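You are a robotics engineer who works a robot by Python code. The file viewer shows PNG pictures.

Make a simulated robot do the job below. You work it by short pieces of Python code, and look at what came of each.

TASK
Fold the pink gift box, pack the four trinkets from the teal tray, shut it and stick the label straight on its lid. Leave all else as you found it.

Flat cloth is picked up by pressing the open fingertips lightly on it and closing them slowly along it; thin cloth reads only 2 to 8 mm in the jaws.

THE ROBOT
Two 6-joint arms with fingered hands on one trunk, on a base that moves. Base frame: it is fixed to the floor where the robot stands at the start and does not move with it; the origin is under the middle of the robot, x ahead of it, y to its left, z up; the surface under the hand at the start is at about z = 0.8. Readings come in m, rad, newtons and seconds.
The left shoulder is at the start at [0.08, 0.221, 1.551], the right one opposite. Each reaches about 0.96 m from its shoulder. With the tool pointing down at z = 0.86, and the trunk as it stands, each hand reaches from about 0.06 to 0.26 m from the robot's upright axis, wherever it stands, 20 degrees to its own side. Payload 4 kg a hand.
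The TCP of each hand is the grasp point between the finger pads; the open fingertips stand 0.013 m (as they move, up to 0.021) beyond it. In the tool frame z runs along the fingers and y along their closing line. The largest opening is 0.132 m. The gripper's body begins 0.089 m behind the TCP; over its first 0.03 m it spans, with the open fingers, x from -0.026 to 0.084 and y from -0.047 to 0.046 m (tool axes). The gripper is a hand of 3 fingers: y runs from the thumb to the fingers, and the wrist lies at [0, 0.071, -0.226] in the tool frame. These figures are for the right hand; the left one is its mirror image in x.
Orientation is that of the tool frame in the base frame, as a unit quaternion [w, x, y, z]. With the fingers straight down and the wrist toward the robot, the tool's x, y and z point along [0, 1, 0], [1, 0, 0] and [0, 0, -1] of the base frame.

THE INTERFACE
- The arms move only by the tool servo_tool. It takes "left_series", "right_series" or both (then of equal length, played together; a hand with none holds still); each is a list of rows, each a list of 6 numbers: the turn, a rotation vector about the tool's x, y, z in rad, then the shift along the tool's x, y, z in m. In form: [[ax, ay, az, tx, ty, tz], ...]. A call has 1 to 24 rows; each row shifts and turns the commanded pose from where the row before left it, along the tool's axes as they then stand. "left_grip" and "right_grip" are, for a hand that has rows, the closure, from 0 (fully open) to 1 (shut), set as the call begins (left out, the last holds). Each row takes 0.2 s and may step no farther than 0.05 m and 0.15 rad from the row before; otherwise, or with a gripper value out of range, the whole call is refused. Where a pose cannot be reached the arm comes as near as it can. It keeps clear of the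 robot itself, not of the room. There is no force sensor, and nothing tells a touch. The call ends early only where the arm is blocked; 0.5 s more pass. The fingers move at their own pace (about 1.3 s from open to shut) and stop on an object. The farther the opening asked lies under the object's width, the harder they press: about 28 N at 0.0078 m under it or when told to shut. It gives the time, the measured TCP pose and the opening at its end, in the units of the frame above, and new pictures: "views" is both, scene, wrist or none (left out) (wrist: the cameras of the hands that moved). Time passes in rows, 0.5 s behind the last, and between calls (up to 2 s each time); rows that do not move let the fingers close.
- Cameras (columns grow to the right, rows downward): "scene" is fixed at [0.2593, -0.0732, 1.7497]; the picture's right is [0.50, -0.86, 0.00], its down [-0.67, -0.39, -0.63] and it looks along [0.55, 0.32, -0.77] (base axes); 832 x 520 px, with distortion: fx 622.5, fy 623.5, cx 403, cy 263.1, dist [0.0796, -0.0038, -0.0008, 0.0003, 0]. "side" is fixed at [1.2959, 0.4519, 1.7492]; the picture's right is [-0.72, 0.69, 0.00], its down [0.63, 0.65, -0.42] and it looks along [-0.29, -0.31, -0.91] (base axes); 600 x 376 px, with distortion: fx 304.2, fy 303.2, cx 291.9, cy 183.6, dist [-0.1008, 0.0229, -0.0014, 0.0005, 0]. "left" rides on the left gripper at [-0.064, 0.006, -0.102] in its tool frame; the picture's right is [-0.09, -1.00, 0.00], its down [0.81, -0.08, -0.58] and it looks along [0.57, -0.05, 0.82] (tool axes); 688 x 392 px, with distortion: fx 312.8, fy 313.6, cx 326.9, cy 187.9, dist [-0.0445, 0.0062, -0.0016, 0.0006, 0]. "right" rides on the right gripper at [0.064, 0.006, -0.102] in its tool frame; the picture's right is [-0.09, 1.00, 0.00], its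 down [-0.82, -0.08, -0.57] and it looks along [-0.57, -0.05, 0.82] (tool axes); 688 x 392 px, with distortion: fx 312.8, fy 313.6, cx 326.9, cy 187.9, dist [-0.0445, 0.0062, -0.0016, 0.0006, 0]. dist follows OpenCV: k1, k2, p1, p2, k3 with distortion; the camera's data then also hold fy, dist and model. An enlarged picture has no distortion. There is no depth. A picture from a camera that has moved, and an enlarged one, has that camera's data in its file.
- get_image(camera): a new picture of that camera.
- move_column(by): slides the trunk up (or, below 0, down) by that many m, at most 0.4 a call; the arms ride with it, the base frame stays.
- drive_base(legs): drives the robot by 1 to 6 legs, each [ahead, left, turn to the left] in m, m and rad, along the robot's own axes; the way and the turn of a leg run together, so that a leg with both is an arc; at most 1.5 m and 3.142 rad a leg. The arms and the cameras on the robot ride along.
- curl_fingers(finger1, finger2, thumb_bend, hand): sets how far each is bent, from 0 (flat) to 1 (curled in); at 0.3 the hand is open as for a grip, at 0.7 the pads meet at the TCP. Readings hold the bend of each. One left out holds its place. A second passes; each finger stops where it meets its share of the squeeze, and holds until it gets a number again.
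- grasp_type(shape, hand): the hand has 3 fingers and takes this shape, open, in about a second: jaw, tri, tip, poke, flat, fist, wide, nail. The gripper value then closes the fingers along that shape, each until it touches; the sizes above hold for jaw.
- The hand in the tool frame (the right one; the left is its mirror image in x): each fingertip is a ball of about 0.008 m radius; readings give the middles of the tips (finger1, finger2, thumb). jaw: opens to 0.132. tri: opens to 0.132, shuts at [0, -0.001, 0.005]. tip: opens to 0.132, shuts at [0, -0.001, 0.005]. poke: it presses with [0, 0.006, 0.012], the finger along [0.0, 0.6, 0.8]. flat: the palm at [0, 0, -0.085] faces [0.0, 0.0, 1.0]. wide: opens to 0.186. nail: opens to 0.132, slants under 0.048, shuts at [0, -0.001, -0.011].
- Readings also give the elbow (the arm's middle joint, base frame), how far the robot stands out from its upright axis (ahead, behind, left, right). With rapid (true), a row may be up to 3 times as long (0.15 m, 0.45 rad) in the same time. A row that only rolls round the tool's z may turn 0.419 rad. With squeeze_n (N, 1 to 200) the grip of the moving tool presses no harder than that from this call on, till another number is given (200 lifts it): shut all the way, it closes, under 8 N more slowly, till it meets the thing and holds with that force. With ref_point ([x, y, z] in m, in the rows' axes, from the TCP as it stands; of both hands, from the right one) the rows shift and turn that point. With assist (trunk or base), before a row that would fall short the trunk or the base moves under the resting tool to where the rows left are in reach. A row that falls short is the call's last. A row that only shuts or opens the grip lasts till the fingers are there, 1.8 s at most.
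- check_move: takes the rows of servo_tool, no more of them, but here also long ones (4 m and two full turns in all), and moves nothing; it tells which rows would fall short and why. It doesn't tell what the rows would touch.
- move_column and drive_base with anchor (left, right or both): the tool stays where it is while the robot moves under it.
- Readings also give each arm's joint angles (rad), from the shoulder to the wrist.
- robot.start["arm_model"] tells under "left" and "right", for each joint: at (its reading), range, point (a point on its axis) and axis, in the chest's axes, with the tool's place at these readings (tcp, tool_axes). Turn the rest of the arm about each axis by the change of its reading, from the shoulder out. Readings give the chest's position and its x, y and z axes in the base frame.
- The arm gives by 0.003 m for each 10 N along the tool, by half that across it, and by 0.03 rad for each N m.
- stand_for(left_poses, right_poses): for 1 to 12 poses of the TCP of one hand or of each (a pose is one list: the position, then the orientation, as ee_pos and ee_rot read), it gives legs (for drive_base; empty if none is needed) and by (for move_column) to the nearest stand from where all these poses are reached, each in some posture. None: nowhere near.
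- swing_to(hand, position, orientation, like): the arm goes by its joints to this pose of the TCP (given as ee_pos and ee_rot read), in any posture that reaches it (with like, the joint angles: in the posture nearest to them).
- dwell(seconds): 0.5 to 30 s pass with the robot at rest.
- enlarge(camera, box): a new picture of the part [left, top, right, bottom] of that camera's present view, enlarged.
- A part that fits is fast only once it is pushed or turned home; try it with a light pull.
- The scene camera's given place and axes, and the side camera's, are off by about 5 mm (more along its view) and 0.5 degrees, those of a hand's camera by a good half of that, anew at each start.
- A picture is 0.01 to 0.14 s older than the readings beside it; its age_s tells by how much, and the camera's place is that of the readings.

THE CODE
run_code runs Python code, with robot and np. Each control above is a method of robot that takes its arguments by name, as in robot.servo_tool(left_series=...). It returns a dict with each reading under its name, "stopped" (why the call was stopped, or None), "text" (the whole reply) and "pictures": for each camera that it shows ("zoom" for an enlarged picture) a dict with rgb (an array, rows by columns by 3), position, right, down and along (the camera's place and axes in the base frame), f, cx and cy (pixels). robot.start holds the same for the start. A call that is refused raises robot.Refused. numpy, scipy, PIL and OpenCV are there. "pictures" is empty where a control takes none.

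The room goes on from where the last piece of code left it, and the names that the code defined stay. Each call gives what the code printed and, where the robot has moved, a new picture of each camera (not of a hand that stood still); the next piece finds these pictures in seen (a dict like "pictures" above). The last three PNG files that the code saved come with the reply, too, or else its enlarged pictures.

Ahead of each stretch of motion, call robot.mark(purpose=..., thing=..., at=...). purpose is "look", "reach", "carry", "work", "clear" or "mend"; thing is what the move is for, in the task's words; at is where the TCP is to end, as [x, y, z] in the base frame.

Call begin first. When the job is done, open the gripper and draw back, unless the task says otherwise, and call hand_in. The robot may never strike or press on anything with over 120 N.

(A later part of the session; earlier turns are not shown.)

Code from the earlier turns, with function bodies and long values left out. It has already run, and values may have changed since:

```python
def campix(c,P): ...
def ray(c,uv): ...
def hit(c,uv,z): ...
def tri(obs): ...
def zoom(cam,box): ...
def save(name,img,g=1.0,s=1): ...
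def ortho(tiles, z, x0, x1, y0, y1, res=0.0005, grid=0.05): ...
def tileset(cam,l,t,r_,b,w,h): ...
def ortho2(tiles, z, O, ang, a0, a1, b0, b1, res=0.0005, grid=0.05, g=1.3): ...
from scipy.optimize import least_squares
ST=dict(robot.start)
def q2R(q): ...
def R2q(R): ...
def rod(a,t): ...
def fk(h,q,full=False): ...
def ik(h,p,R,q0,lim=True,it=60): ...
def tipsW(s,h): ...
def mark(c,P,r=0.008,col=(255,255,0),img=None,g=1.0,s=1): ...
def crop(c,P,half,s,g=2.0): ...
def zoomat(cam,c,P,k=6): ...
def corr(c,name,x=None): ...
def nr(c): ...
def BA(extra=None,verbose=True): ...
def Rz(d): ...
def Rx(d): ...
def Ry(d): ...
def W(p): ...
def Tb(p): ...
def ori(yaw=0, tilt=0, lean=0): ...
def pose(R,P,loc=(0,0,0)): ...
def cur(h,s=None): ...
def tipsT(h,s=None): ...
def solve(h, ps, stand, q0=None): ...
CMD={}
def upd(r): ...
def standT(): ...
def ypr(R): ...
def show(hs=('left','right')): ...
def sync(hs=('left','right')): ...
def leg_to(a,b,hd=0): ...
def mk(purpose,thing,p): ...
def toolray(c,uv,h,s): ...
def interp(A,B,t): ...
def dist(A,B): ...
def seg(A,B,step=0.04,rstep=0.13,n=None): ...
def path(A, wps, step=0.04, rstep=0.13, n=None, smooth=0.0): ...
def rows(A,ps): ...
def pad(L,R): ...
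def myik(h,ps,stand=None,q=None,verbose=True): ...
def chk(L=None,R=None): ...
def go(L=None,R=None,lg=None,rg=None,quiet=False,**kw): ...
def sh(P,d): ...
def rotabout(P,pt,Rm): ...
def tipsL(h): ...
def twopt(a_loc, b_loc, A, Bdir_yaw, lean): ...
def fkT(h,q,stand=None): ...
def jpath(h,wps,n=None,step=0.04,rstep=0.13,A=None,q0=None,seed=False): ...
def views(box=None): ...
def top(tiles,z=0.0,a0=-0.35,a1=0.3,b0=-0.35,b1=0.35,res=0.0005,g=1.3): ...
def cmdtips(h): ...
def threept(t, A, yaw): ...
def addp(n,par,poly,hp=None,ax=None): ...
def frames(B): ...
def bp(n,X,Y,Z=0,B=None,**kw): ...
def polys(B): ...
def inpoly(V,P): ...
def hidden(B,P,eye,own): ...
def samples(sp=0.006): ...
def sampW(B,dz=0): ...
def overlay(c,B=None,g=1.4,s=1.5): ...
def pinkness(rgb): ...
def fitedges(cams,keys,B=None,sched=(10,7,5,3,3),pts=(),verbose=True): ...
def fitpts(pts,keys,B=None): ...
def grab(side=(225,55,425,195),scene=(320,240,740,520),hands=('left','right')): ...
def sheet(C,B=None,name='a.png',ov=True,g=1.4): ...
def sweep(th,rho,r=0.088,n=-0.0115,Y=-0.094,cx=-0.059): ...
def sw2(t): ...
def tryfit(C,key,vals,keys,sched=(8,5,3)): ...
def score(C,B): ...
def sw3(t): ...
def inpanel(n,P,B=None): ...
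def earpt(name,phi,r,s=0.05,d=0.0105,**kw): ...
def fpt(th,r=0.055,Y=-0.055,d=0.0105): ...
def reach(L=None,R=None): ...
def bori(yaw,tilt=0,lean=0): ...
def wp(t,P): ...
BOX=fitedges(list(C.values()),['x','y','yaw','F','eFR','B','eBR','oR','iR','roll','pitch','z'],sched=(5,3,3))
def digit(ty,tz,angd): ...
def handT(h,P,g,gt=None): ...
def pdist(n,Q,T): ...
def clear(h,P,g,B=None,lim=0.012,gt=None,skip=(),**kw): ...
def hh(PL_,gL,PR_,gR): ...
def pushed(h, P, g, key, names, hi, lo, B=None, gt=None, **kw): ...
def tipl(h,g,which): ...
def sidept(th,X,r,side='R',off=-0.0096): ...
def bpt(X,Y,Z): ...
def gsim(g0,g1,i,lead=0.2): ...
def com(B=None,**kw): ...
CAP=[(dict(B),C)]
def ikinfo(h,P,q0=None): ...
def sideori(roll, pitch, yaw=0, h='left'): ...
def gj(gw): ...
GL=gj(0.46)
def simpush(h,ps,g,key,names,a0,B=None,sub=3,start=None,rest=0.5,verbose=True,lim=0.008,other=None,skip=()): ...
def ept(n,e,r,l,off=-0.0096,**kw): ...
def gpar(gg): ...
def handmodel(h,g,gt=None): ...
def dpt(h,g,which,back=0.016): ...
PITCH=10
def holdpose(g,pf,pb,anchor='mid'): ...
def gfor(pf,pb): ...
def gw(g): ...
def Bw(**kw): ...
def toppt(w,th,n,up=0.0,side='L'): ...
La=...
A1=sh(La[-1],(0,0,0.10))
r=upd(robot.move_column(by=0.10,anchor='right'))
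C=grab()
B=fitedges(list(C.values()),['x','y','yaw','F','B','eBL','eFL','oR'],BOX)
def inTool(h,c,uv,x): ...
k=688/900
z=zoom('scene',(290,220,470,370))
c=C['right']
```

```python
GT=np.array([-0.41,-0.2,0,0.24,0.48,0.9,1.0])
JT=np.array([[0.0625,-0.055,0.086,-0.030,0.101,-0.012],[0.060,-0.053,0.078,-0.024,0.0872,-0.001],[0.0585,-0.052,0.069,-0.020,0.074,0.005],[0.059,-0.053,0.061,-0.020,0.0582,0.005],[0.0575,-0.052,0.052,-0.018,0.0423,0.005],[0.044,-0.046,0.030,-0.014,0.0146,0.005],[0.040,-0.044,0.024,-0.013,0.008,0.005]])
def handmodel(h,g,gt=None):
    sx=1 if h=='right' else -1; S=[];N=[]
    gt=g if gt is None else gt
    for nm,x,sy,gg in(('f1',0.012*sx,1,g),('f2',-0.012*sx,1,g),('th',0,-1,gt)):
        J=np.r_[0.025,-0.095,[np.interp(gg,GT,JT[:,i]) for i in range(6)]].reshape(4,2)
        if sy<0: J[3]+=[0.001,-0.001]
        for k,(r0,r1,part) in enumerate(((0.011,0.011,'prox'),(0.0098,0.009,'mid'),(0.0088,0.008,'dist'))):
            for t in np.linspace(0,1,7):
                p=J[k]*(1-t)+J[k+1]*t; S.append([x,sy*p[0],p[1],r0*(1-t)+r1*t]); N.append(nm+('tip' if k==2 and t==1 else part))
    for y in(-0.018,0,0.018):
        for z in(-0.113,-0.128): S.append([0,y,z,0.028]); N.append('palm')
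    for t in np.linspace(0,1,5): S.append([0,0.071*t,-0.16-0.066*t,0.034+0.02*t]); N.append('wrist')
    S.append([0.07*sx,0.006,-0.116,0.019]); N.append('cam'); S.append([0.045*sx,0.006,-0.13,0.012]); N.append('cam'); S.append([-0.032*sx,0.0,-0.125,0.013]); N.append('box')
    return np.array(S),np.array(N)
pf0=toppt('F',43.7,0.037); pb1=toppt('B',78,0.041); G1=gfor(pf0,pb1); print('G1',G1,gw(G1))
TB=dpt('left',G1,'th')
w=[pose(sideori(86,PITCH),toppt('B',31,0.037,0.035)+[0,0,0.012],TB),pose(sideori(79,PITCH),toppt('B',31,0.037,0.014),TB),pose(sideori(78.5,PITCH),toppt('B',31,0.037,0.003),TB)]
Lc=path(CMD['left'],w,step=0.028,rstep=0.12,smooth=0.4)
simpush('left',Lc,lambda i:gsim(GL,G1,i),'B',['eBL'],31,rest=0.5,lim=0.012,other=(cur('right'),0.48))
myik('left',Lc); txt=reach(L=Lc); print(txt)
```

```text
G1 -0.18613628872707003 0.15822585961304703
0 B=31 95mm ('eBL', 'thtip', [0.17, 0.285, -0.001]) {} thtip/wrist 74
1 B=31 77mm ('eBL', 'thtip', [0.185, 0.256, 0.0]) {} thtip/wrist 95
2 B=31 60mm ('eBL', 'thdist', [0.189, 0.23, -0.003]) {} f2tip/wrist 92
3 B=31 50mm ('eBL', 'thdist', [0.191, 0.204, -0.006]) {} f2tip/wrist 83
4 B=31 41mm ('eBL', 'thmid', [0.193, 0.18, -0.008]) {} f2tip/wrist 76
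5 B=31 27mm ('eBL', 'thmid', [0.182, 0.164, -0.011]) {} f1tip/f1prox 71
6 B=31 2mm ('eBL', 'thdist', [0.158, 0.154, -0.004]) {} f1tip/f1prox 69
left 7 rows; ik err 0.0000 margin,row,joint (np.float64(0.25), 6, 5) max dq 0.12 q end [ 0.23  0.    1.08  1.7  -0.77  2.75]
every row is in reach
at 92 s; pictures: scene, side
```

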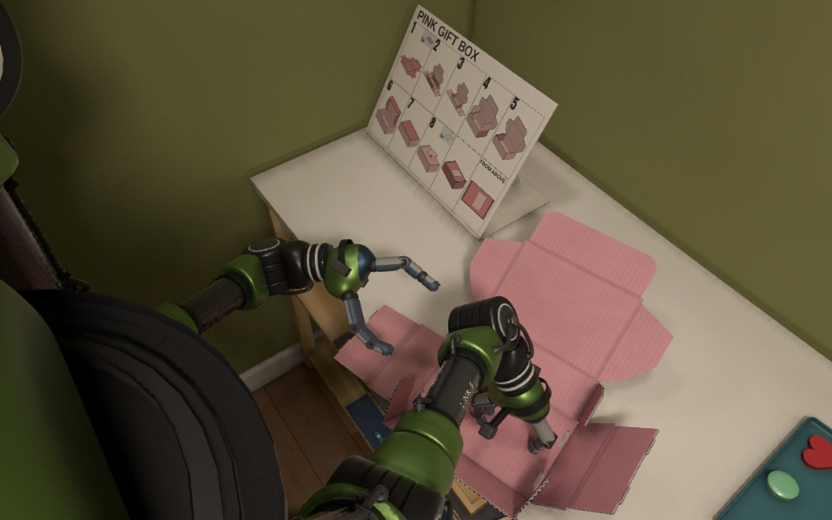

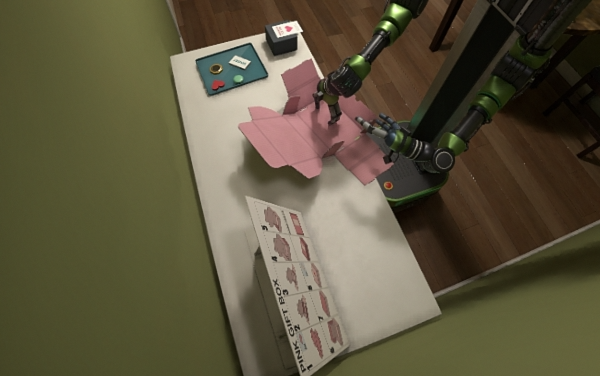

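```python
mk('reach','back left ear of the pink gift box',Lc[-1][0])
go(L=Lc,lg=gw(G1))
C=grab(); B=fitedges(list(C.values()),['x','y','yaw','F','B','eBL','eFL'],BOX); sheet(C,B); CAP.append((dict(B),C))
print(tipsL('left'),[tipl('left',G1,k) for k in('f1','th')]); print(inpanel('eBL',tipsT('left'),B)); print(clear('left',cur('left'),G1,B,lim=0.02))
```

```text
NOTE ["left joints allow a turn about the tool's z of: [1.047, 0.0]"]
left [-0.0828  0.1114  0.0869] yaw,tilt,lean [-113.7   47.9   75. ] gap 0.1585  err(mm) [1.1 0.8 0. ] rot [ 0.1 -0.3 -0.3]
   tips [[-0.1657, 0.0869, 0.0929], [-0.1599, 0.0841, 0.1152], [-0.0034, 0.1437, 0.0712]] q [ 0.244 -0.005  1.089  1.696 -0.778  2.745]
t 93.7 stand [-0.604  0.001  0.708  0.451] stopped None
{'x': -0.1004, 'y': 0.0007, 'yaw': 17.7, 'F': 44.0, 'B': 30.9, 'eBL': 84.6, 'eFL': 84.8} n [722, 590, 223, 144] med 0.71
[[-0.0113  0.0859 -0.0025]
 [ 0.0119  0.0857 -0.002 ]
 [ 0.0002 -0.087  -0.0042]] [array([-0.012 ,  0.0863, -0.0006]), array([ 0.    , -0.0873, -0.0016])]
[[0.0278 0.2503 0.0249]
 [0.0432 0.2666 0.0309]
 [0.1641 0.1444 0.0099]]
{'eFL': 'f1dist 17.4', 'eBL': 'thdist 3.5'}
at 94 s; pictures: scene, left, side, a.png
```

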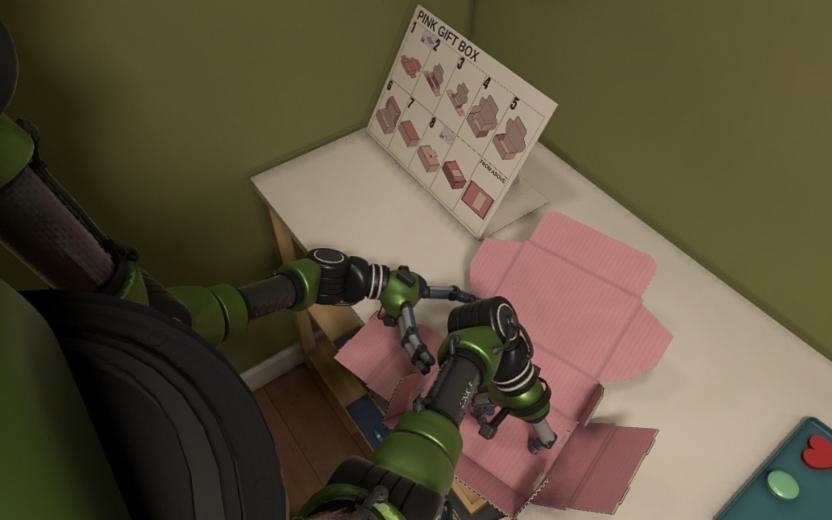

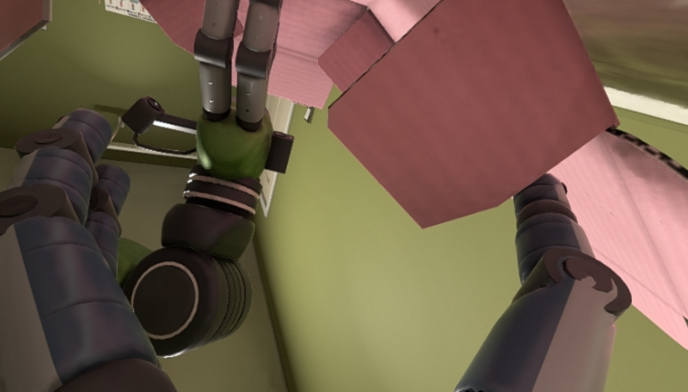

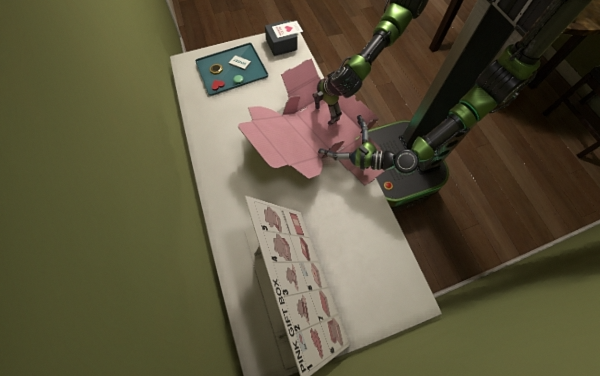

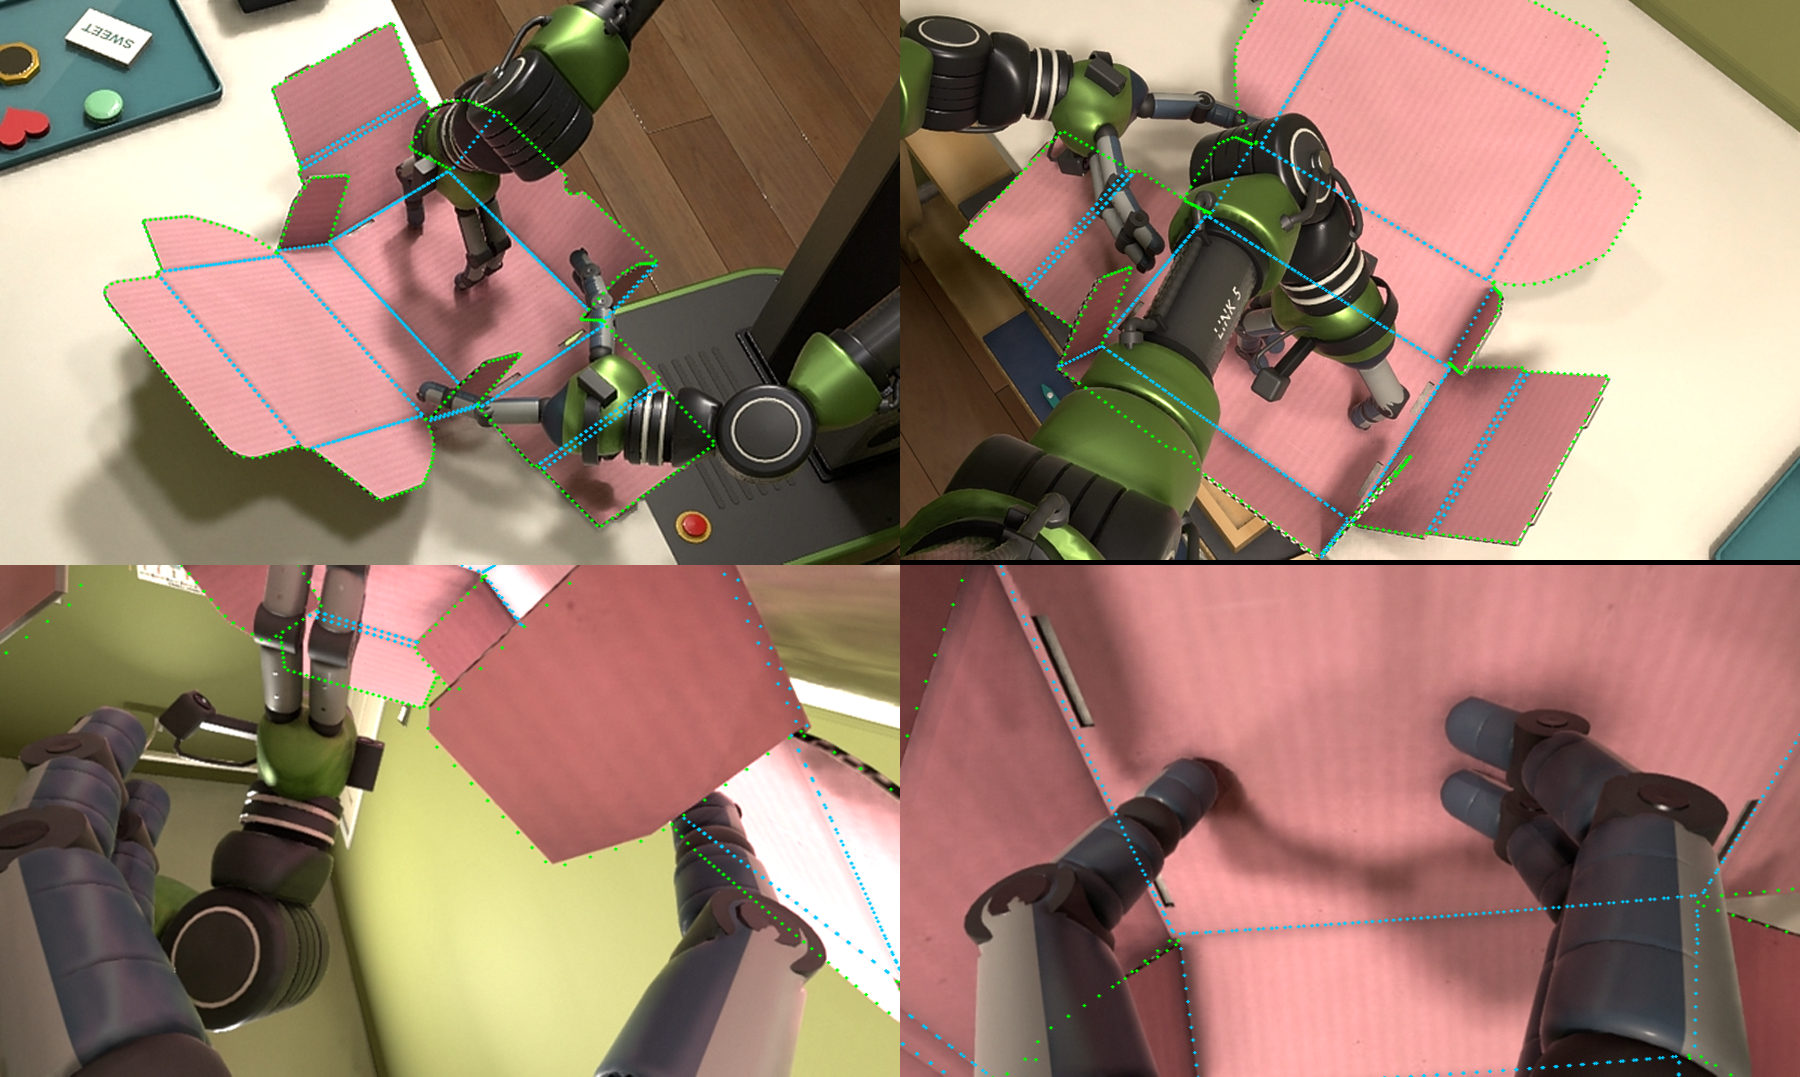

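```python
BOX.update(B); JT[1]=[0.060,-0.053,0.078,-0.026,0.0868,-0.003]
def dpt(h,g,which,back=0.019):
    S,N=handmodel(h,g); i=list(N).index(which+'tip'); d=S[i,:3]-S[i-6,:3]; return S[i,:3]-d/np.linalg.norm(d)*back
TB=dpt('left',G1,'th'); FB=dpt('left',G1,'f1'); SP=np.linalg.norm(TB-FB)
pf0=toppt('F',44,0.037,0.0005)
thb=least_squares(lambda x:[np.linalg.norm(toppt('B',x[0],0.041)-pf0)-SP],[78]).x[0]; print('back angle at landing',thb)
pb1=toppt('B',thb,0.041)
w=[pose(sideori(rl,PITCH),toppt('B',th,n),TB) for th,n,rl in((33,0.0372,78.5),(40,0.038,78),(49,0.0385,77.5),(58,0.039,77.5),(68,0.040,79),(thb-1,0.041,82))]+[holdpose(G1,pf0,pb1)[0]]
Ld=path(CMD['left'],w,step=0.016,rstep=0.06)
simpush('left',Ld,G1,'B',['eBL'],31,rest=0.5,lim=0.012,other=(cur('right'),0.48))
myik('left',Ld); txt=reach(L=Ld); print(txt)
if 'every row' in txt:
    mk('work','back wall of the pink gift box',Ld[-1][0])
    go(L=Ld)
    C=grab(); B=fitedges(list(C.values()),['x','y','yaw','F','B','eBL','eFL','eBR','lid'],Bw(B=thb),sched=(14,10,7,5,3,3)); sheet(C,B)
    print(inpanel('eBL',tipsT('left'),B)[2],inpanel('eFL',tipsT('left'),B)[0]); print(clear('left',cur('left'),G1,B,lim=0.02))
```

```text
back angle at landing 79.61818005111625
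0 B=40 0mm ('eBL', 'thdist', [0.157, 0.15, -0.001]) {} f1tip/f1prox 71
1 B=50 0mm ('eBL', 'thdist', [0.157, 0.151, -0.001]) {'eFL': 'f1mid 9.8'} f2tip/wrist 75
2 B=58 0mm ('eBL', 'thdist', [0.157, 0.152, -0.001]) {'eFL': 'f1mid 8.8'} f2tip/wrist 78
3 B=68 0mm ('eBL', 'thdist', [0.157, 0.15, 0.002]) {'eFL': 'f1mid 10.3'} f2tip/wrist 88
4 B=76 0mm ('eBL', 'thdist', [0.157, 0.15, 0.002]) {'eFL': 'f1mid 8.5'} thtip/f2prox 86
5 B=80 0mm ('eBL', 'thdist', [0.156, 0.152, 0.002]) {'eFL': 'f1mid 5.1'} thtip/f2prox 82
6 B=81 0mm ('eBL', 'thdist', [0.156, 0.152, 0.003]) {'eFL': 'f1dist -0.2'} thtip/f2prox 81
left 7 rows; ik err 0.0000 margin,row,joint (np.float64(0.15), 2, 5) max dq 0.11 q end [ 0.21 -0.19  1.23  1.87 -0.8   2.5 ]
every row is in reach
NOTE ["left joints allow a turn about the tool's z of: [1.571, -0.175]"]
left [-0.1557  0.0862  0.0858] yaw,tilt,lean [-145.7   16.5   79.8] gap 0.1547  err(mm) [ 1.5  1.9 -0. ] rot [-0.1 -0.3 -0.2]
   tips [[-0.2391, 0.0636, 0.0794], [-0.2364, 0.0598, 0.1022], [-0.0743, 0.1152, 0.0812]] q [ 0.223 -0.194  1.241  1.862 -0.813  2.498]
t 95.8 stand [-0.604  0.001  0.708  0.451] stopped None
{'x': -0.1002, 'y': 0.0008, 'yaw': 17.7, 'F': 43.6, 'B': 64.3, 'eBL': 86.6, 'eFL': 84.7, 'eBR': 77.7, 'lid': 23.6} n [754, 554, 172, 165] med 0.74
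[0.1425 0.1644 0.0156] [-0.158   0.1456  0.0147]
{'eFL': 'f1dist -1.6', 'eBL': 'thdist -7.2', 'iL': 'cam 17.5'}
at 96 s; pictures: scene, left, side, a.png
```

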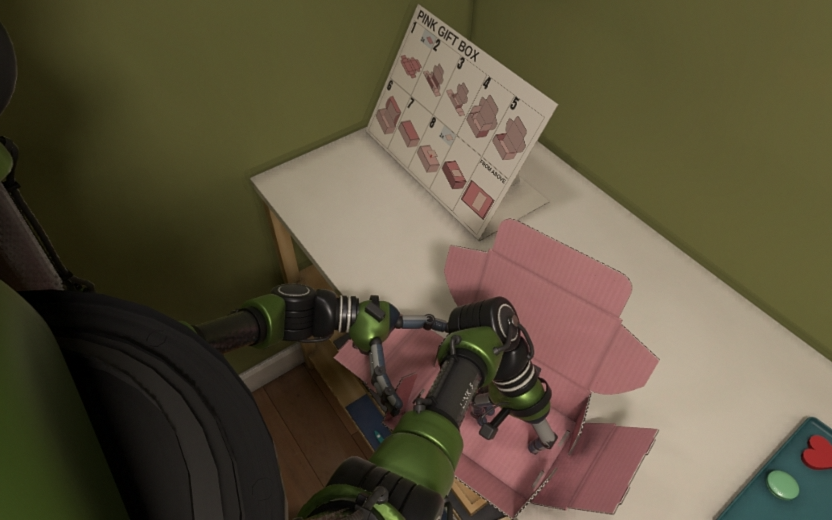

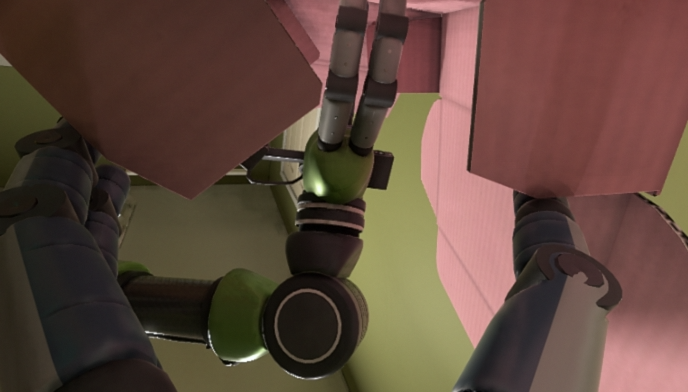

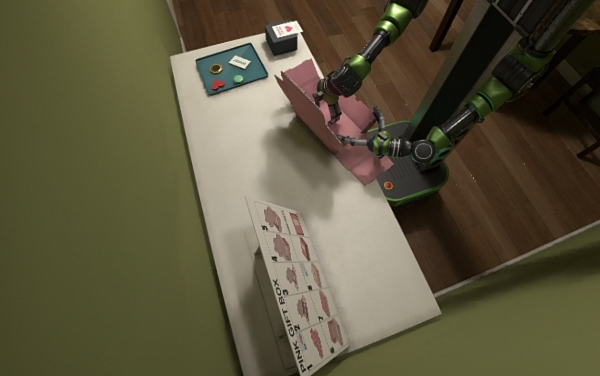

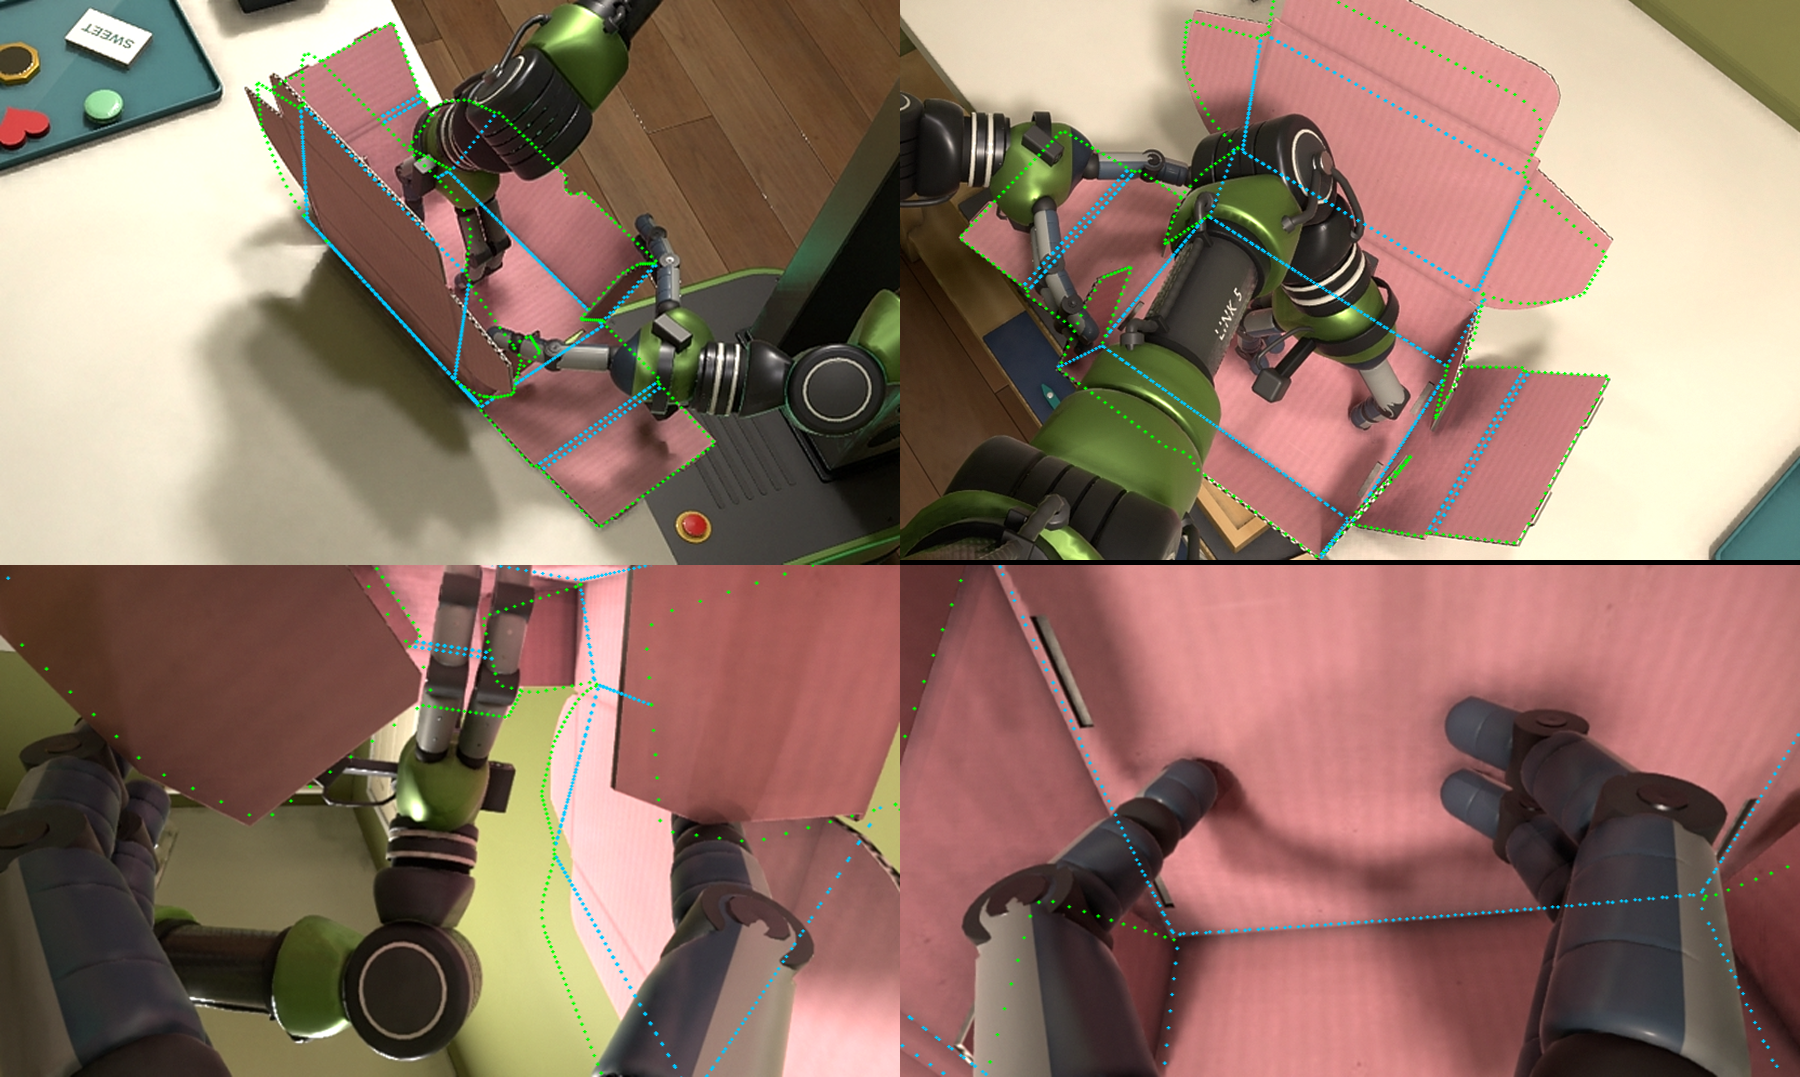

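```python
for b0 in(72,76,80): B=fitedges(list(C.values()),['F','B','eBL','eFL','eBR'],Bw(B=b0),sched=(6,4,3,3))
sheet(C,B)
print(tipsL('left')); print(inpanel('eBL',tipsT('left'),B)[2],inpanel('eFL',tipsT('left'),B)[0]); print(clear('left',cur('left'),G1,B,lim=0.02))
```

```text
{'F': 43.7, 'B': 70.6, 'eBL': 88.0, 'eFL': 84.9, 'eBR': 77.9} n [742, 566, 181, 169] med 0.82
{'F': 43.7, 'B': 75.8, 'eBL': 87.3, 'eFL': 84.9, 'eBR': 77.3} n [710, 654, 248, 180] med 0.72
{'F': 43.7, 'B': 79.7, 'eBL': 87.4, 'eFL': 84.9, 'eBR': 76.8} n [702, 587, 201, 180] med 0.88
[[-0.0113  0.0859 -0.0025]
 [ 0.0119  0.0857 -0.002 ]
 [-0.0006 -0.0864 -0.0022]]
[0.1536 0.145  0.0141] [-0.1579  0.1457  0.0146]
{'eFL': 'f1dist -1.7', 'eBL': 'thdist -0.4', 'iL': 'cam 17.5'}
at 96 s; pictures: a.png
```

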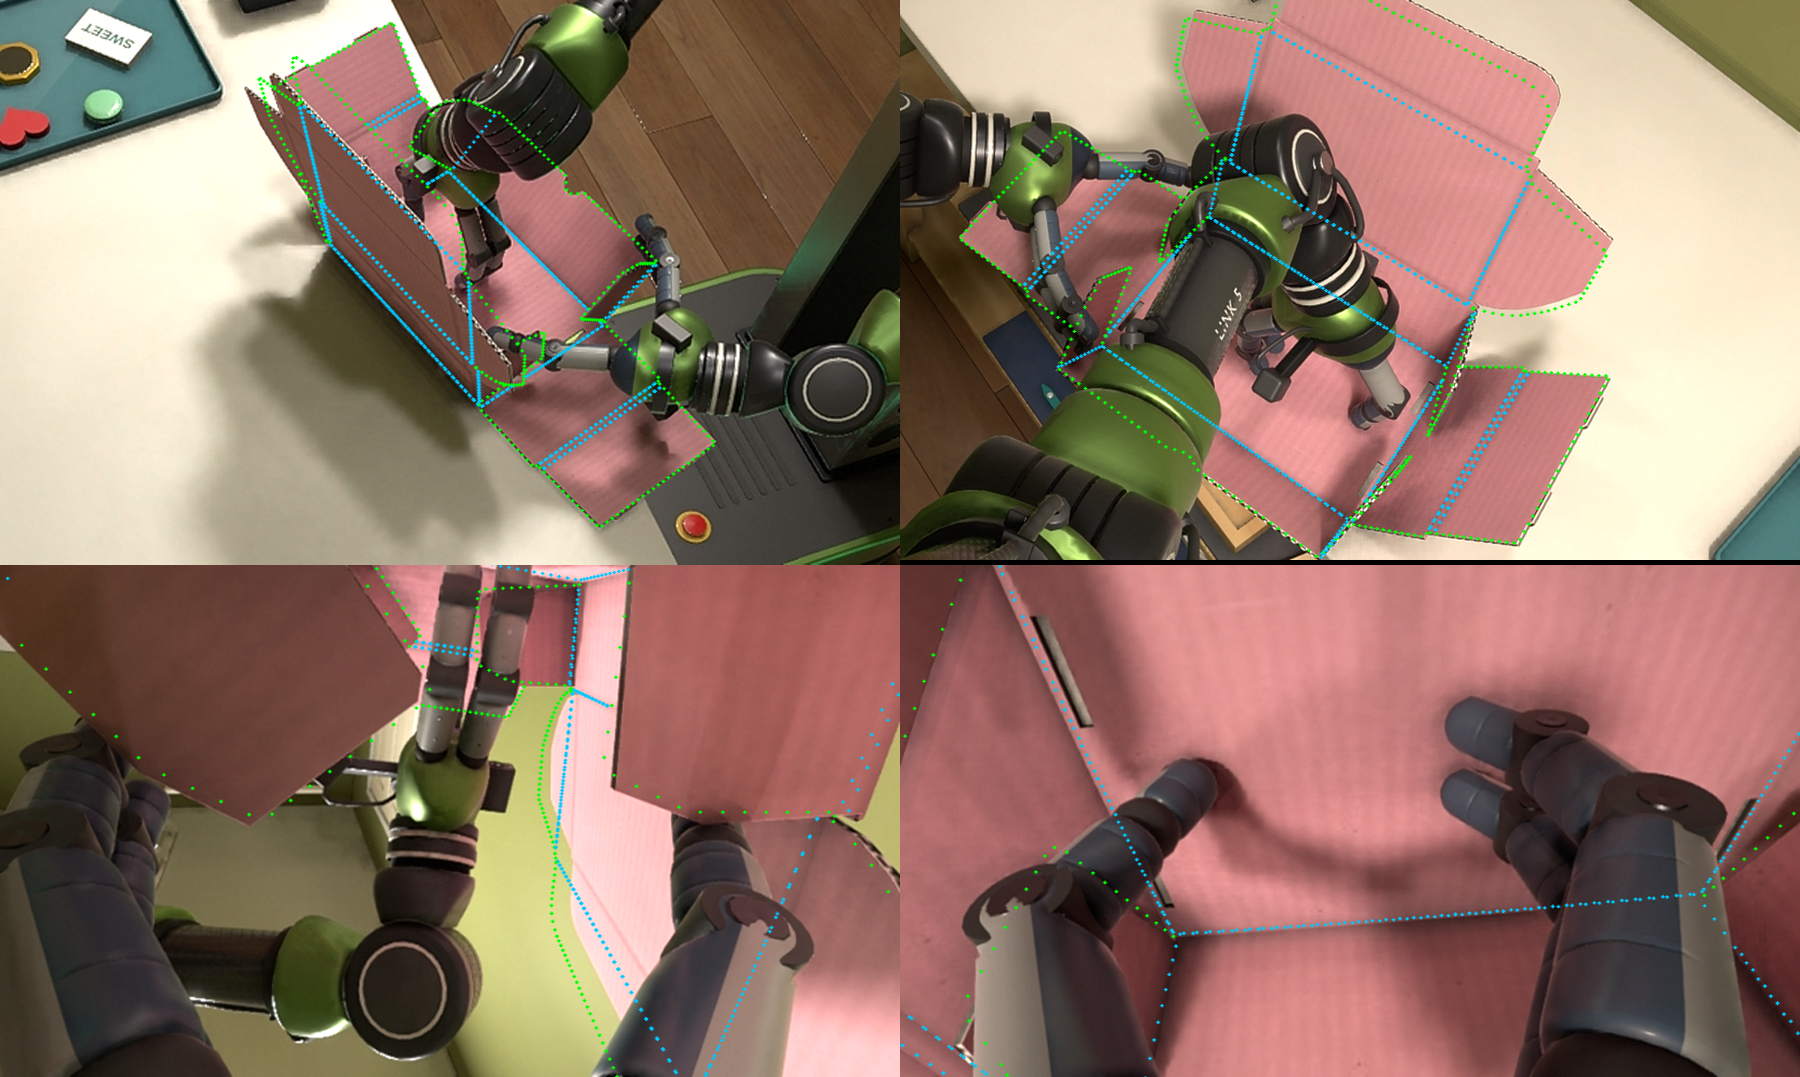

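```python
BOX.update(F=43.7,B=75.8,eBL=87,eFL=85,eBR=77.3)
UP=-0.0026
def both(thf,thb,nf,nb):
    pf,pb=toppt('F',thf,nf,UP),toppt('B',thb,nb,UP); g=gfor(pf,pb); P,rl=holdpose(g,pf,pb); return P,g,rl
def fixed(thf,nf,nb,g):
    sp=np.linalg.norm(dpt('left',g,'th')-dpt('left',g,'f1')); pf=toppt('F',thf,nf,UP)
    tb=least_squares(lambda x:[100*(np.linalg.norm(toppt('B',x[0],nb,UP)-pf)-sp)],[70]).x[0]
    return holdpose(g,pf,toppt('B',tb,nb,UP))[0],tb
Le=[]
for thf,nf in((46,0.0385),(53,0.039),(61,0.040)):
    P,tb=fixed(thf,nf,0.042,G1); Le.append(P); print(thf,round(tb,1))
P2,G2,rl=both(75,75,0.042,0.043); print('G2',G2,gw(G2),rl)
Lf=path(Le[-1],[P2],n=2)
myik('left',Le+Lf); print(reach(L=Le+Lf))
mk('work','front and back walls of the pink gift box',P2[0])
go(L=Le,quiet=True); go(L=Lf,lg=gw(G2))
C=grab()
for b0 in(71,75): B=fitedges(list(C.values()),['F','B','eBL','eFL','eBR','eFR'],Bw(B=b0,F=b0),sched=(8,6,4,3,3))
sheet(C,B); print(tipsL('left')); print(clear('left',cur('left'),G2,B,lim=0.02))
```

```text
46 74.3
53 67.2
61 58.8
G2 0.3648929137896343 0.5492788420442566 83.7879247037494
left 5 rows; ik err 0.0000 margin,row,joint (np.float64(0.39), 4, 5) max dq 0.03 q end [ 0.24 -0.13  1.2   1.78 -0.8   2.61]
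every row is in reach
NOTE ["left joints allow a turn about the tool's z of: [1.222, -0.175]"]
NOTE ["left joints allow a turn about the tool's z of: [1.222, -0.175]"]
left [-0.1298  0.1003  0.0873] yaw,tilt,lean [-131.9   29.6   78.5] gap 0.0942  err(mm) [ 2.   1.7 -0.9] rot [ 0.1 -0.5  0.2]
   tips [[-0.1852, 0.0783, 0.0802], [-0.1794, 0.0756, 0.1043], [-0.0763, 0.1147, 0.0815]] q [ 0.248 -0.134  1.208  1.784 -0.806  2.602]
t 98.3 stand [-0.605  0.001  0.708  0.565] stopped None
{'F': 71.7, 'B': 73.6, 'eBL': 87.6, 'eFL': 85.6, 'eBR': 77.4, 'eFR': 79.3} n [725, 644, 236, 186] med 0.78
{'F': 71.7, 'B': 73.6, 'eBL': 87.1, 'eFL': 85.6, 'eBR': 77.3, 'eFR': 79.3} n [729, 651, 240, 187] med 0.75
[[-0.0122  0.0586  0.005 ]
 [ 0.0126  0.0564  0.0051]
 [ 0.0003 -0.0555  0.0038]]
{'eFL': 'f1dist -6.7', 'eBL': 'thdist -4.6', 'iL': 'cam 19.8'}
at 98 s; pictures: scene, left, side, a.png
```

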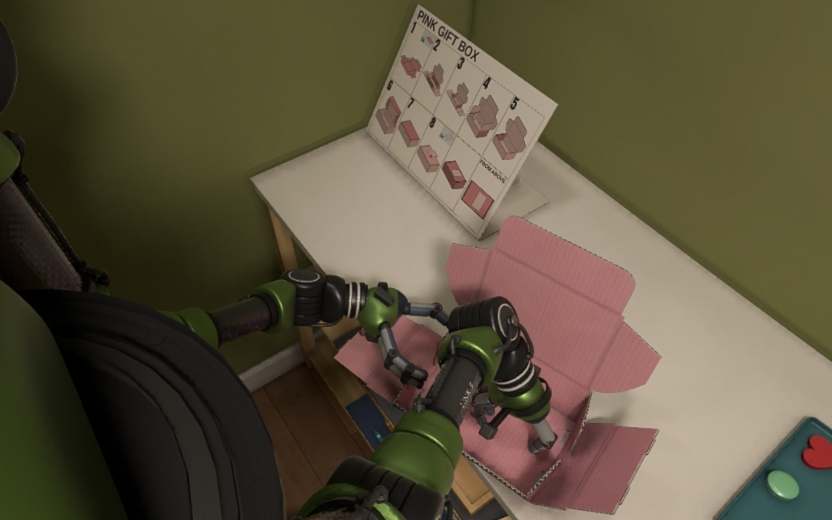

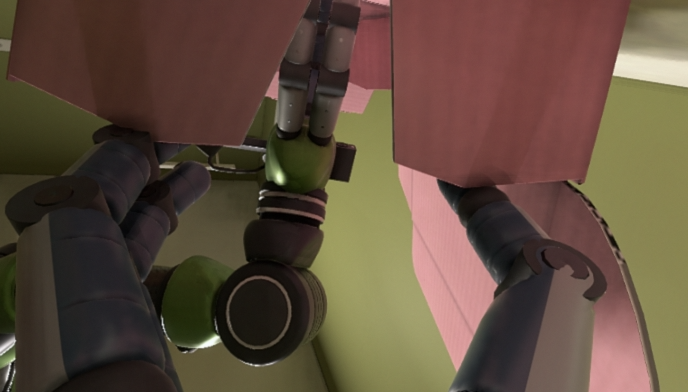

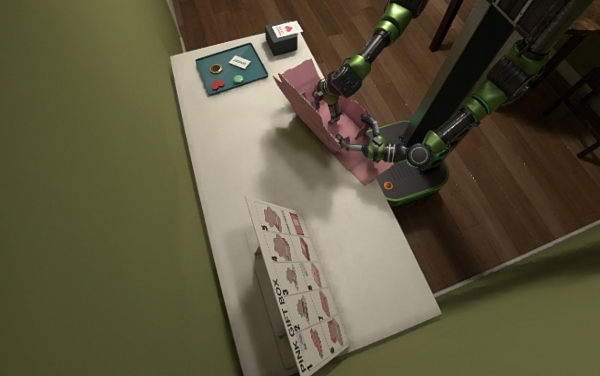

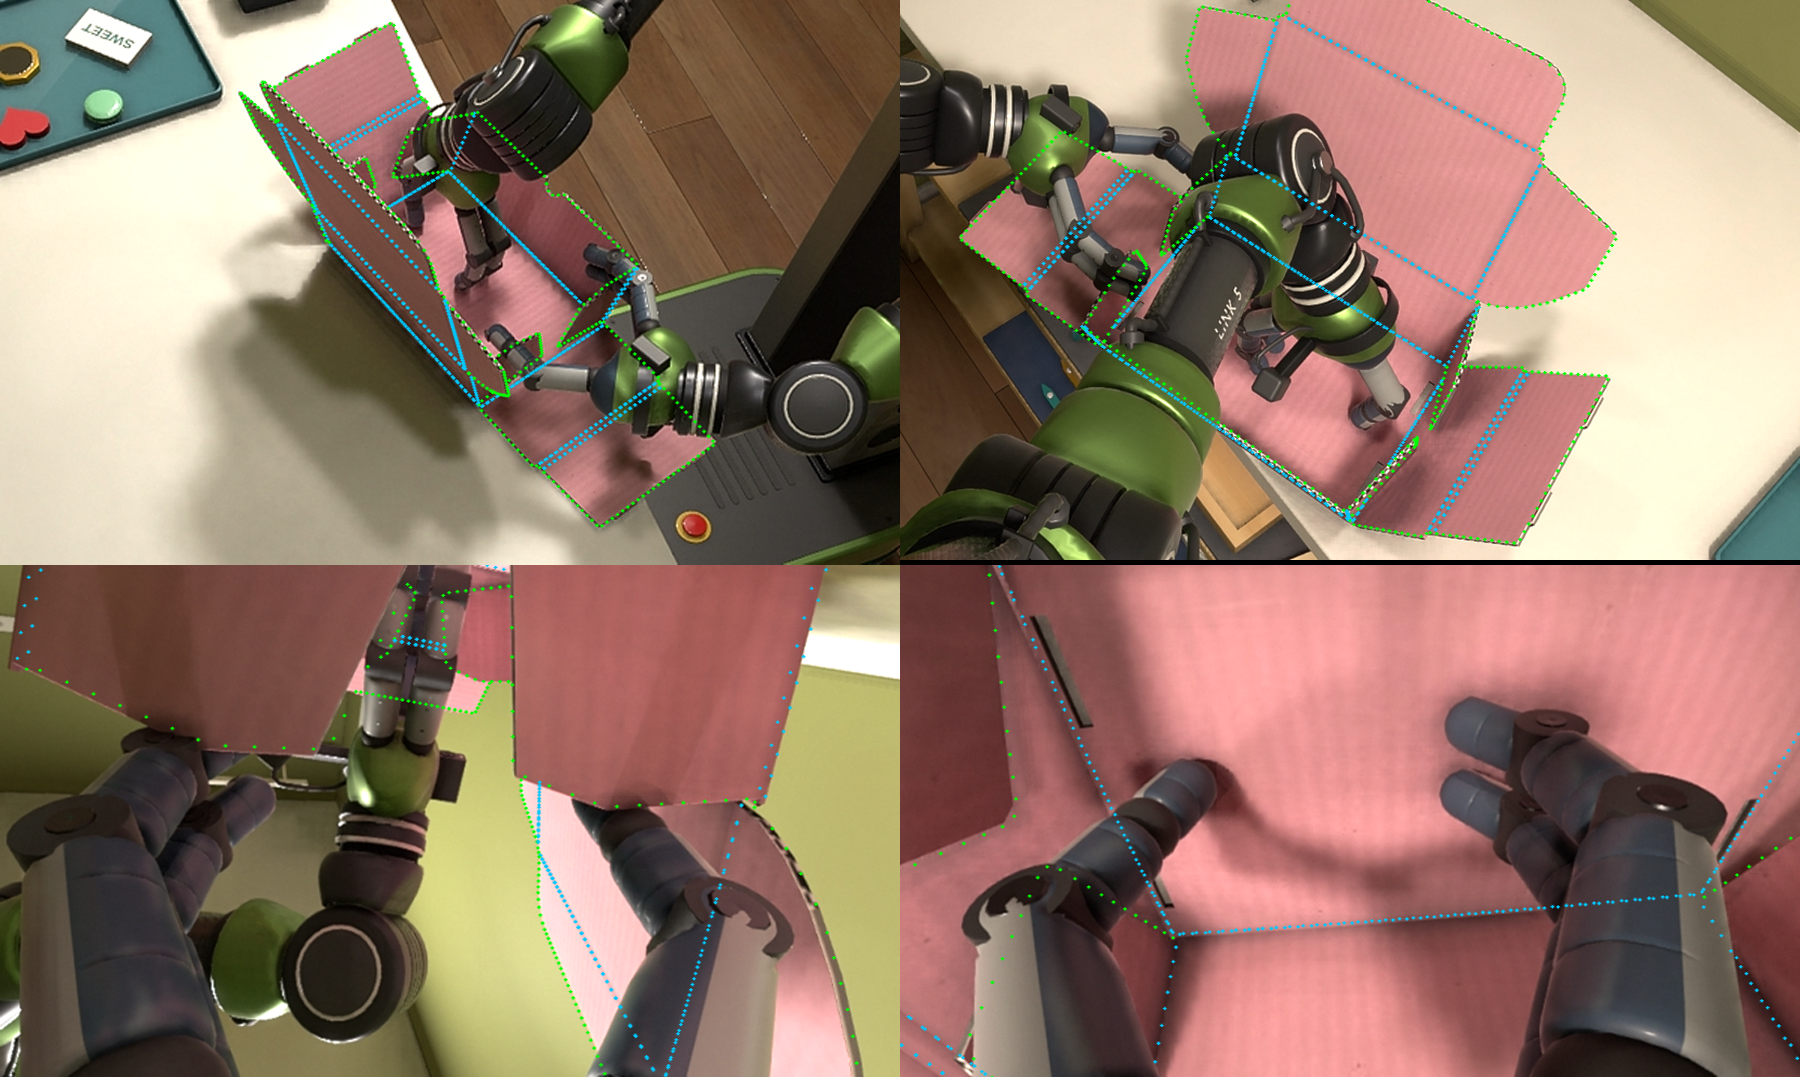

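```python
r=robot.get_image(camera='left'); print([k for k in r]); print(r['text'][:600])
print(ST['left_bend'])
z=zoom('left',(40,90,300,250)); save('b.png',z['rgb'],1.8,1)
z=zoom('left',(380,120,640,280)); save('c.png',z['rgb'],1.8,1)
```

```text
['stopped', 'text', 'taken', 'pictures']
taken
[0.4, 0.41, 0.42]
at 98 s; pictures: b.png, c.png
```

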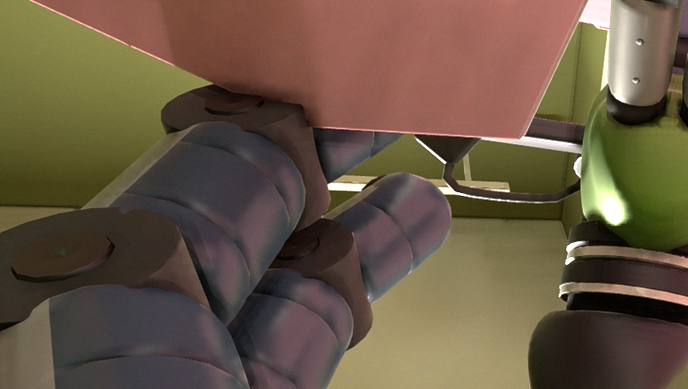

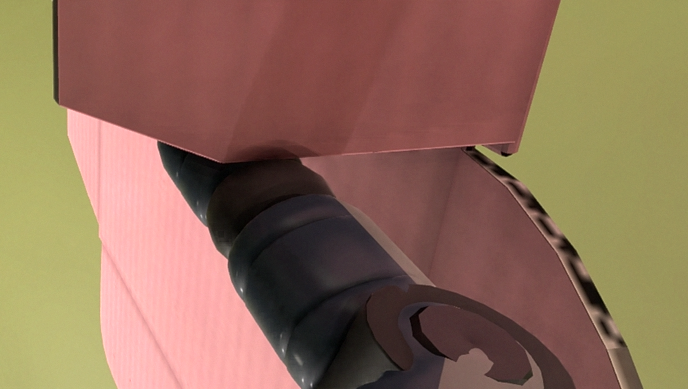

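```python
BOX.update(B)
def gact(h):
    t=tipsL(h); return (0.074-t[0,1])/0.066,(0.075+t[2,1])/0.066
gf,gt=gact('left'); print(gf,gt,clear('left',cur('left'),gf,B,gt=gt,lim=0.02))
Q,r_,N=handT('left',cur('left'),gf,gt); T_=frames(B)
for n in('eFL','eBL'):
    d,q=pdist(n,Q,T_); j=(d-r_).argmin(); print(n,N[j],np.round(q[j],4))
UP=-0.004
P3,G3,rl=both(86.5,86.5,0.043,0.043); print(G3,gw(G3),rl,inpanel('base',P3[0]),inpanel('base',CMD['left'][0]))
print(clear('left',P3,G3,Bw(F=86.5,B=86.5),lim=0.02))
```

```text
0.23333333333333328 0.2954545454545454 {'eFL': 'f1dist -5.3', 'eBL': 'thdist -4.2', 'iL': 'cam 19.8'}
eFL f1dist [-0.1505  0.1574  0.0019]
eBL thdist [ 0.1523  0.1542 -0.    ]
0.704495647462772 0.7902872336832576 80.82963810023107 [0.0005 0.1046 0.0807] [-0.0001  0.1027  0.0877]
{'eFL': 'f1dist -4.4', 'eBL': 'thdist -4.5', 'iL': 'cam 14.7'}
at 98 s; pictures: none, as the robot has not moved
```

```python
UP=-0.0042
P3,G3,rl=both(86,86,0.042,0.042)
Lg=path(CMD['left'],[P3],n=3); print(reach(L=Lg))
mk('work','front and back walls of the pink gift box',P3[0])
go(L=Lg,lg=gw(G3),squeeze_n=25)
C=grab()
for b0 in(80,86): B=fitedges(list(C.values()),['x','y','yaw','F','B','eBL','eFL','eBR','eFR','oR'],Bw(B=b0,F=b0,eFR=82,eBR=82),sched=(8,6,4,3,3))
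sheet(C,B); print(tipsL('left'),G3,gact('left'),ST['left_bend'])
```

```text
every row is in reach
NOTE ["left joints allow a turn about the tool's z of: [1.222, -0.175]"]
left [-0.1275  0.1024  0.0838] yaw,tilt,lean [-118.7   43.1   76.6] gap 0.0451  err(mm) [4.2 2.  2.5] rot [-0.4  0.3 -0.2]
   tips [[-0.162, 0.0866, 0.0767], [-0.1513, 0.0874, 0.0994], [-0.0982, 0.1086, 0.0791]] q [ 0.257 -0.119  1.192  1.73  -0.803  2.683]
t 99.6 stand [-0.605  0.001  0.708  0.565] stopped None
{'x': -0.1008, 'y': 0.0007, 'yaw': 17.6, 'F': 74.5, 'B': 80.7, 'eBL': 96.7, 'eFL': 81.5, 'eBR': 86.3, 'eFR': 79.6, 'oR': 48.9} n [565, 533, 94, 137] med 0.92
{'x': -0.1008, 'y': 0.0009, 'yaw': 17.7, 'F': 74.6, 'B': 85.7, 'eBL': 96.5, 'eFL': 81.8, 'eBR': 86.0, 'eFR': 83.0, 'oR': 48.8} n [556, 516, 75, 128] med 0.92
[[-0.0122  0.0361  0.0058]
 [ 0.012   0.0295  0.0044]
 [ 0.0007 -0.0301  0.0036]] 0.6736006623781912 (np.float64(0.5742424242424241), np.float64(0.6803030303030302)) [0.53, 0.57, 0.57]
at 100 s; pictures: scene, left, side, a.png
```

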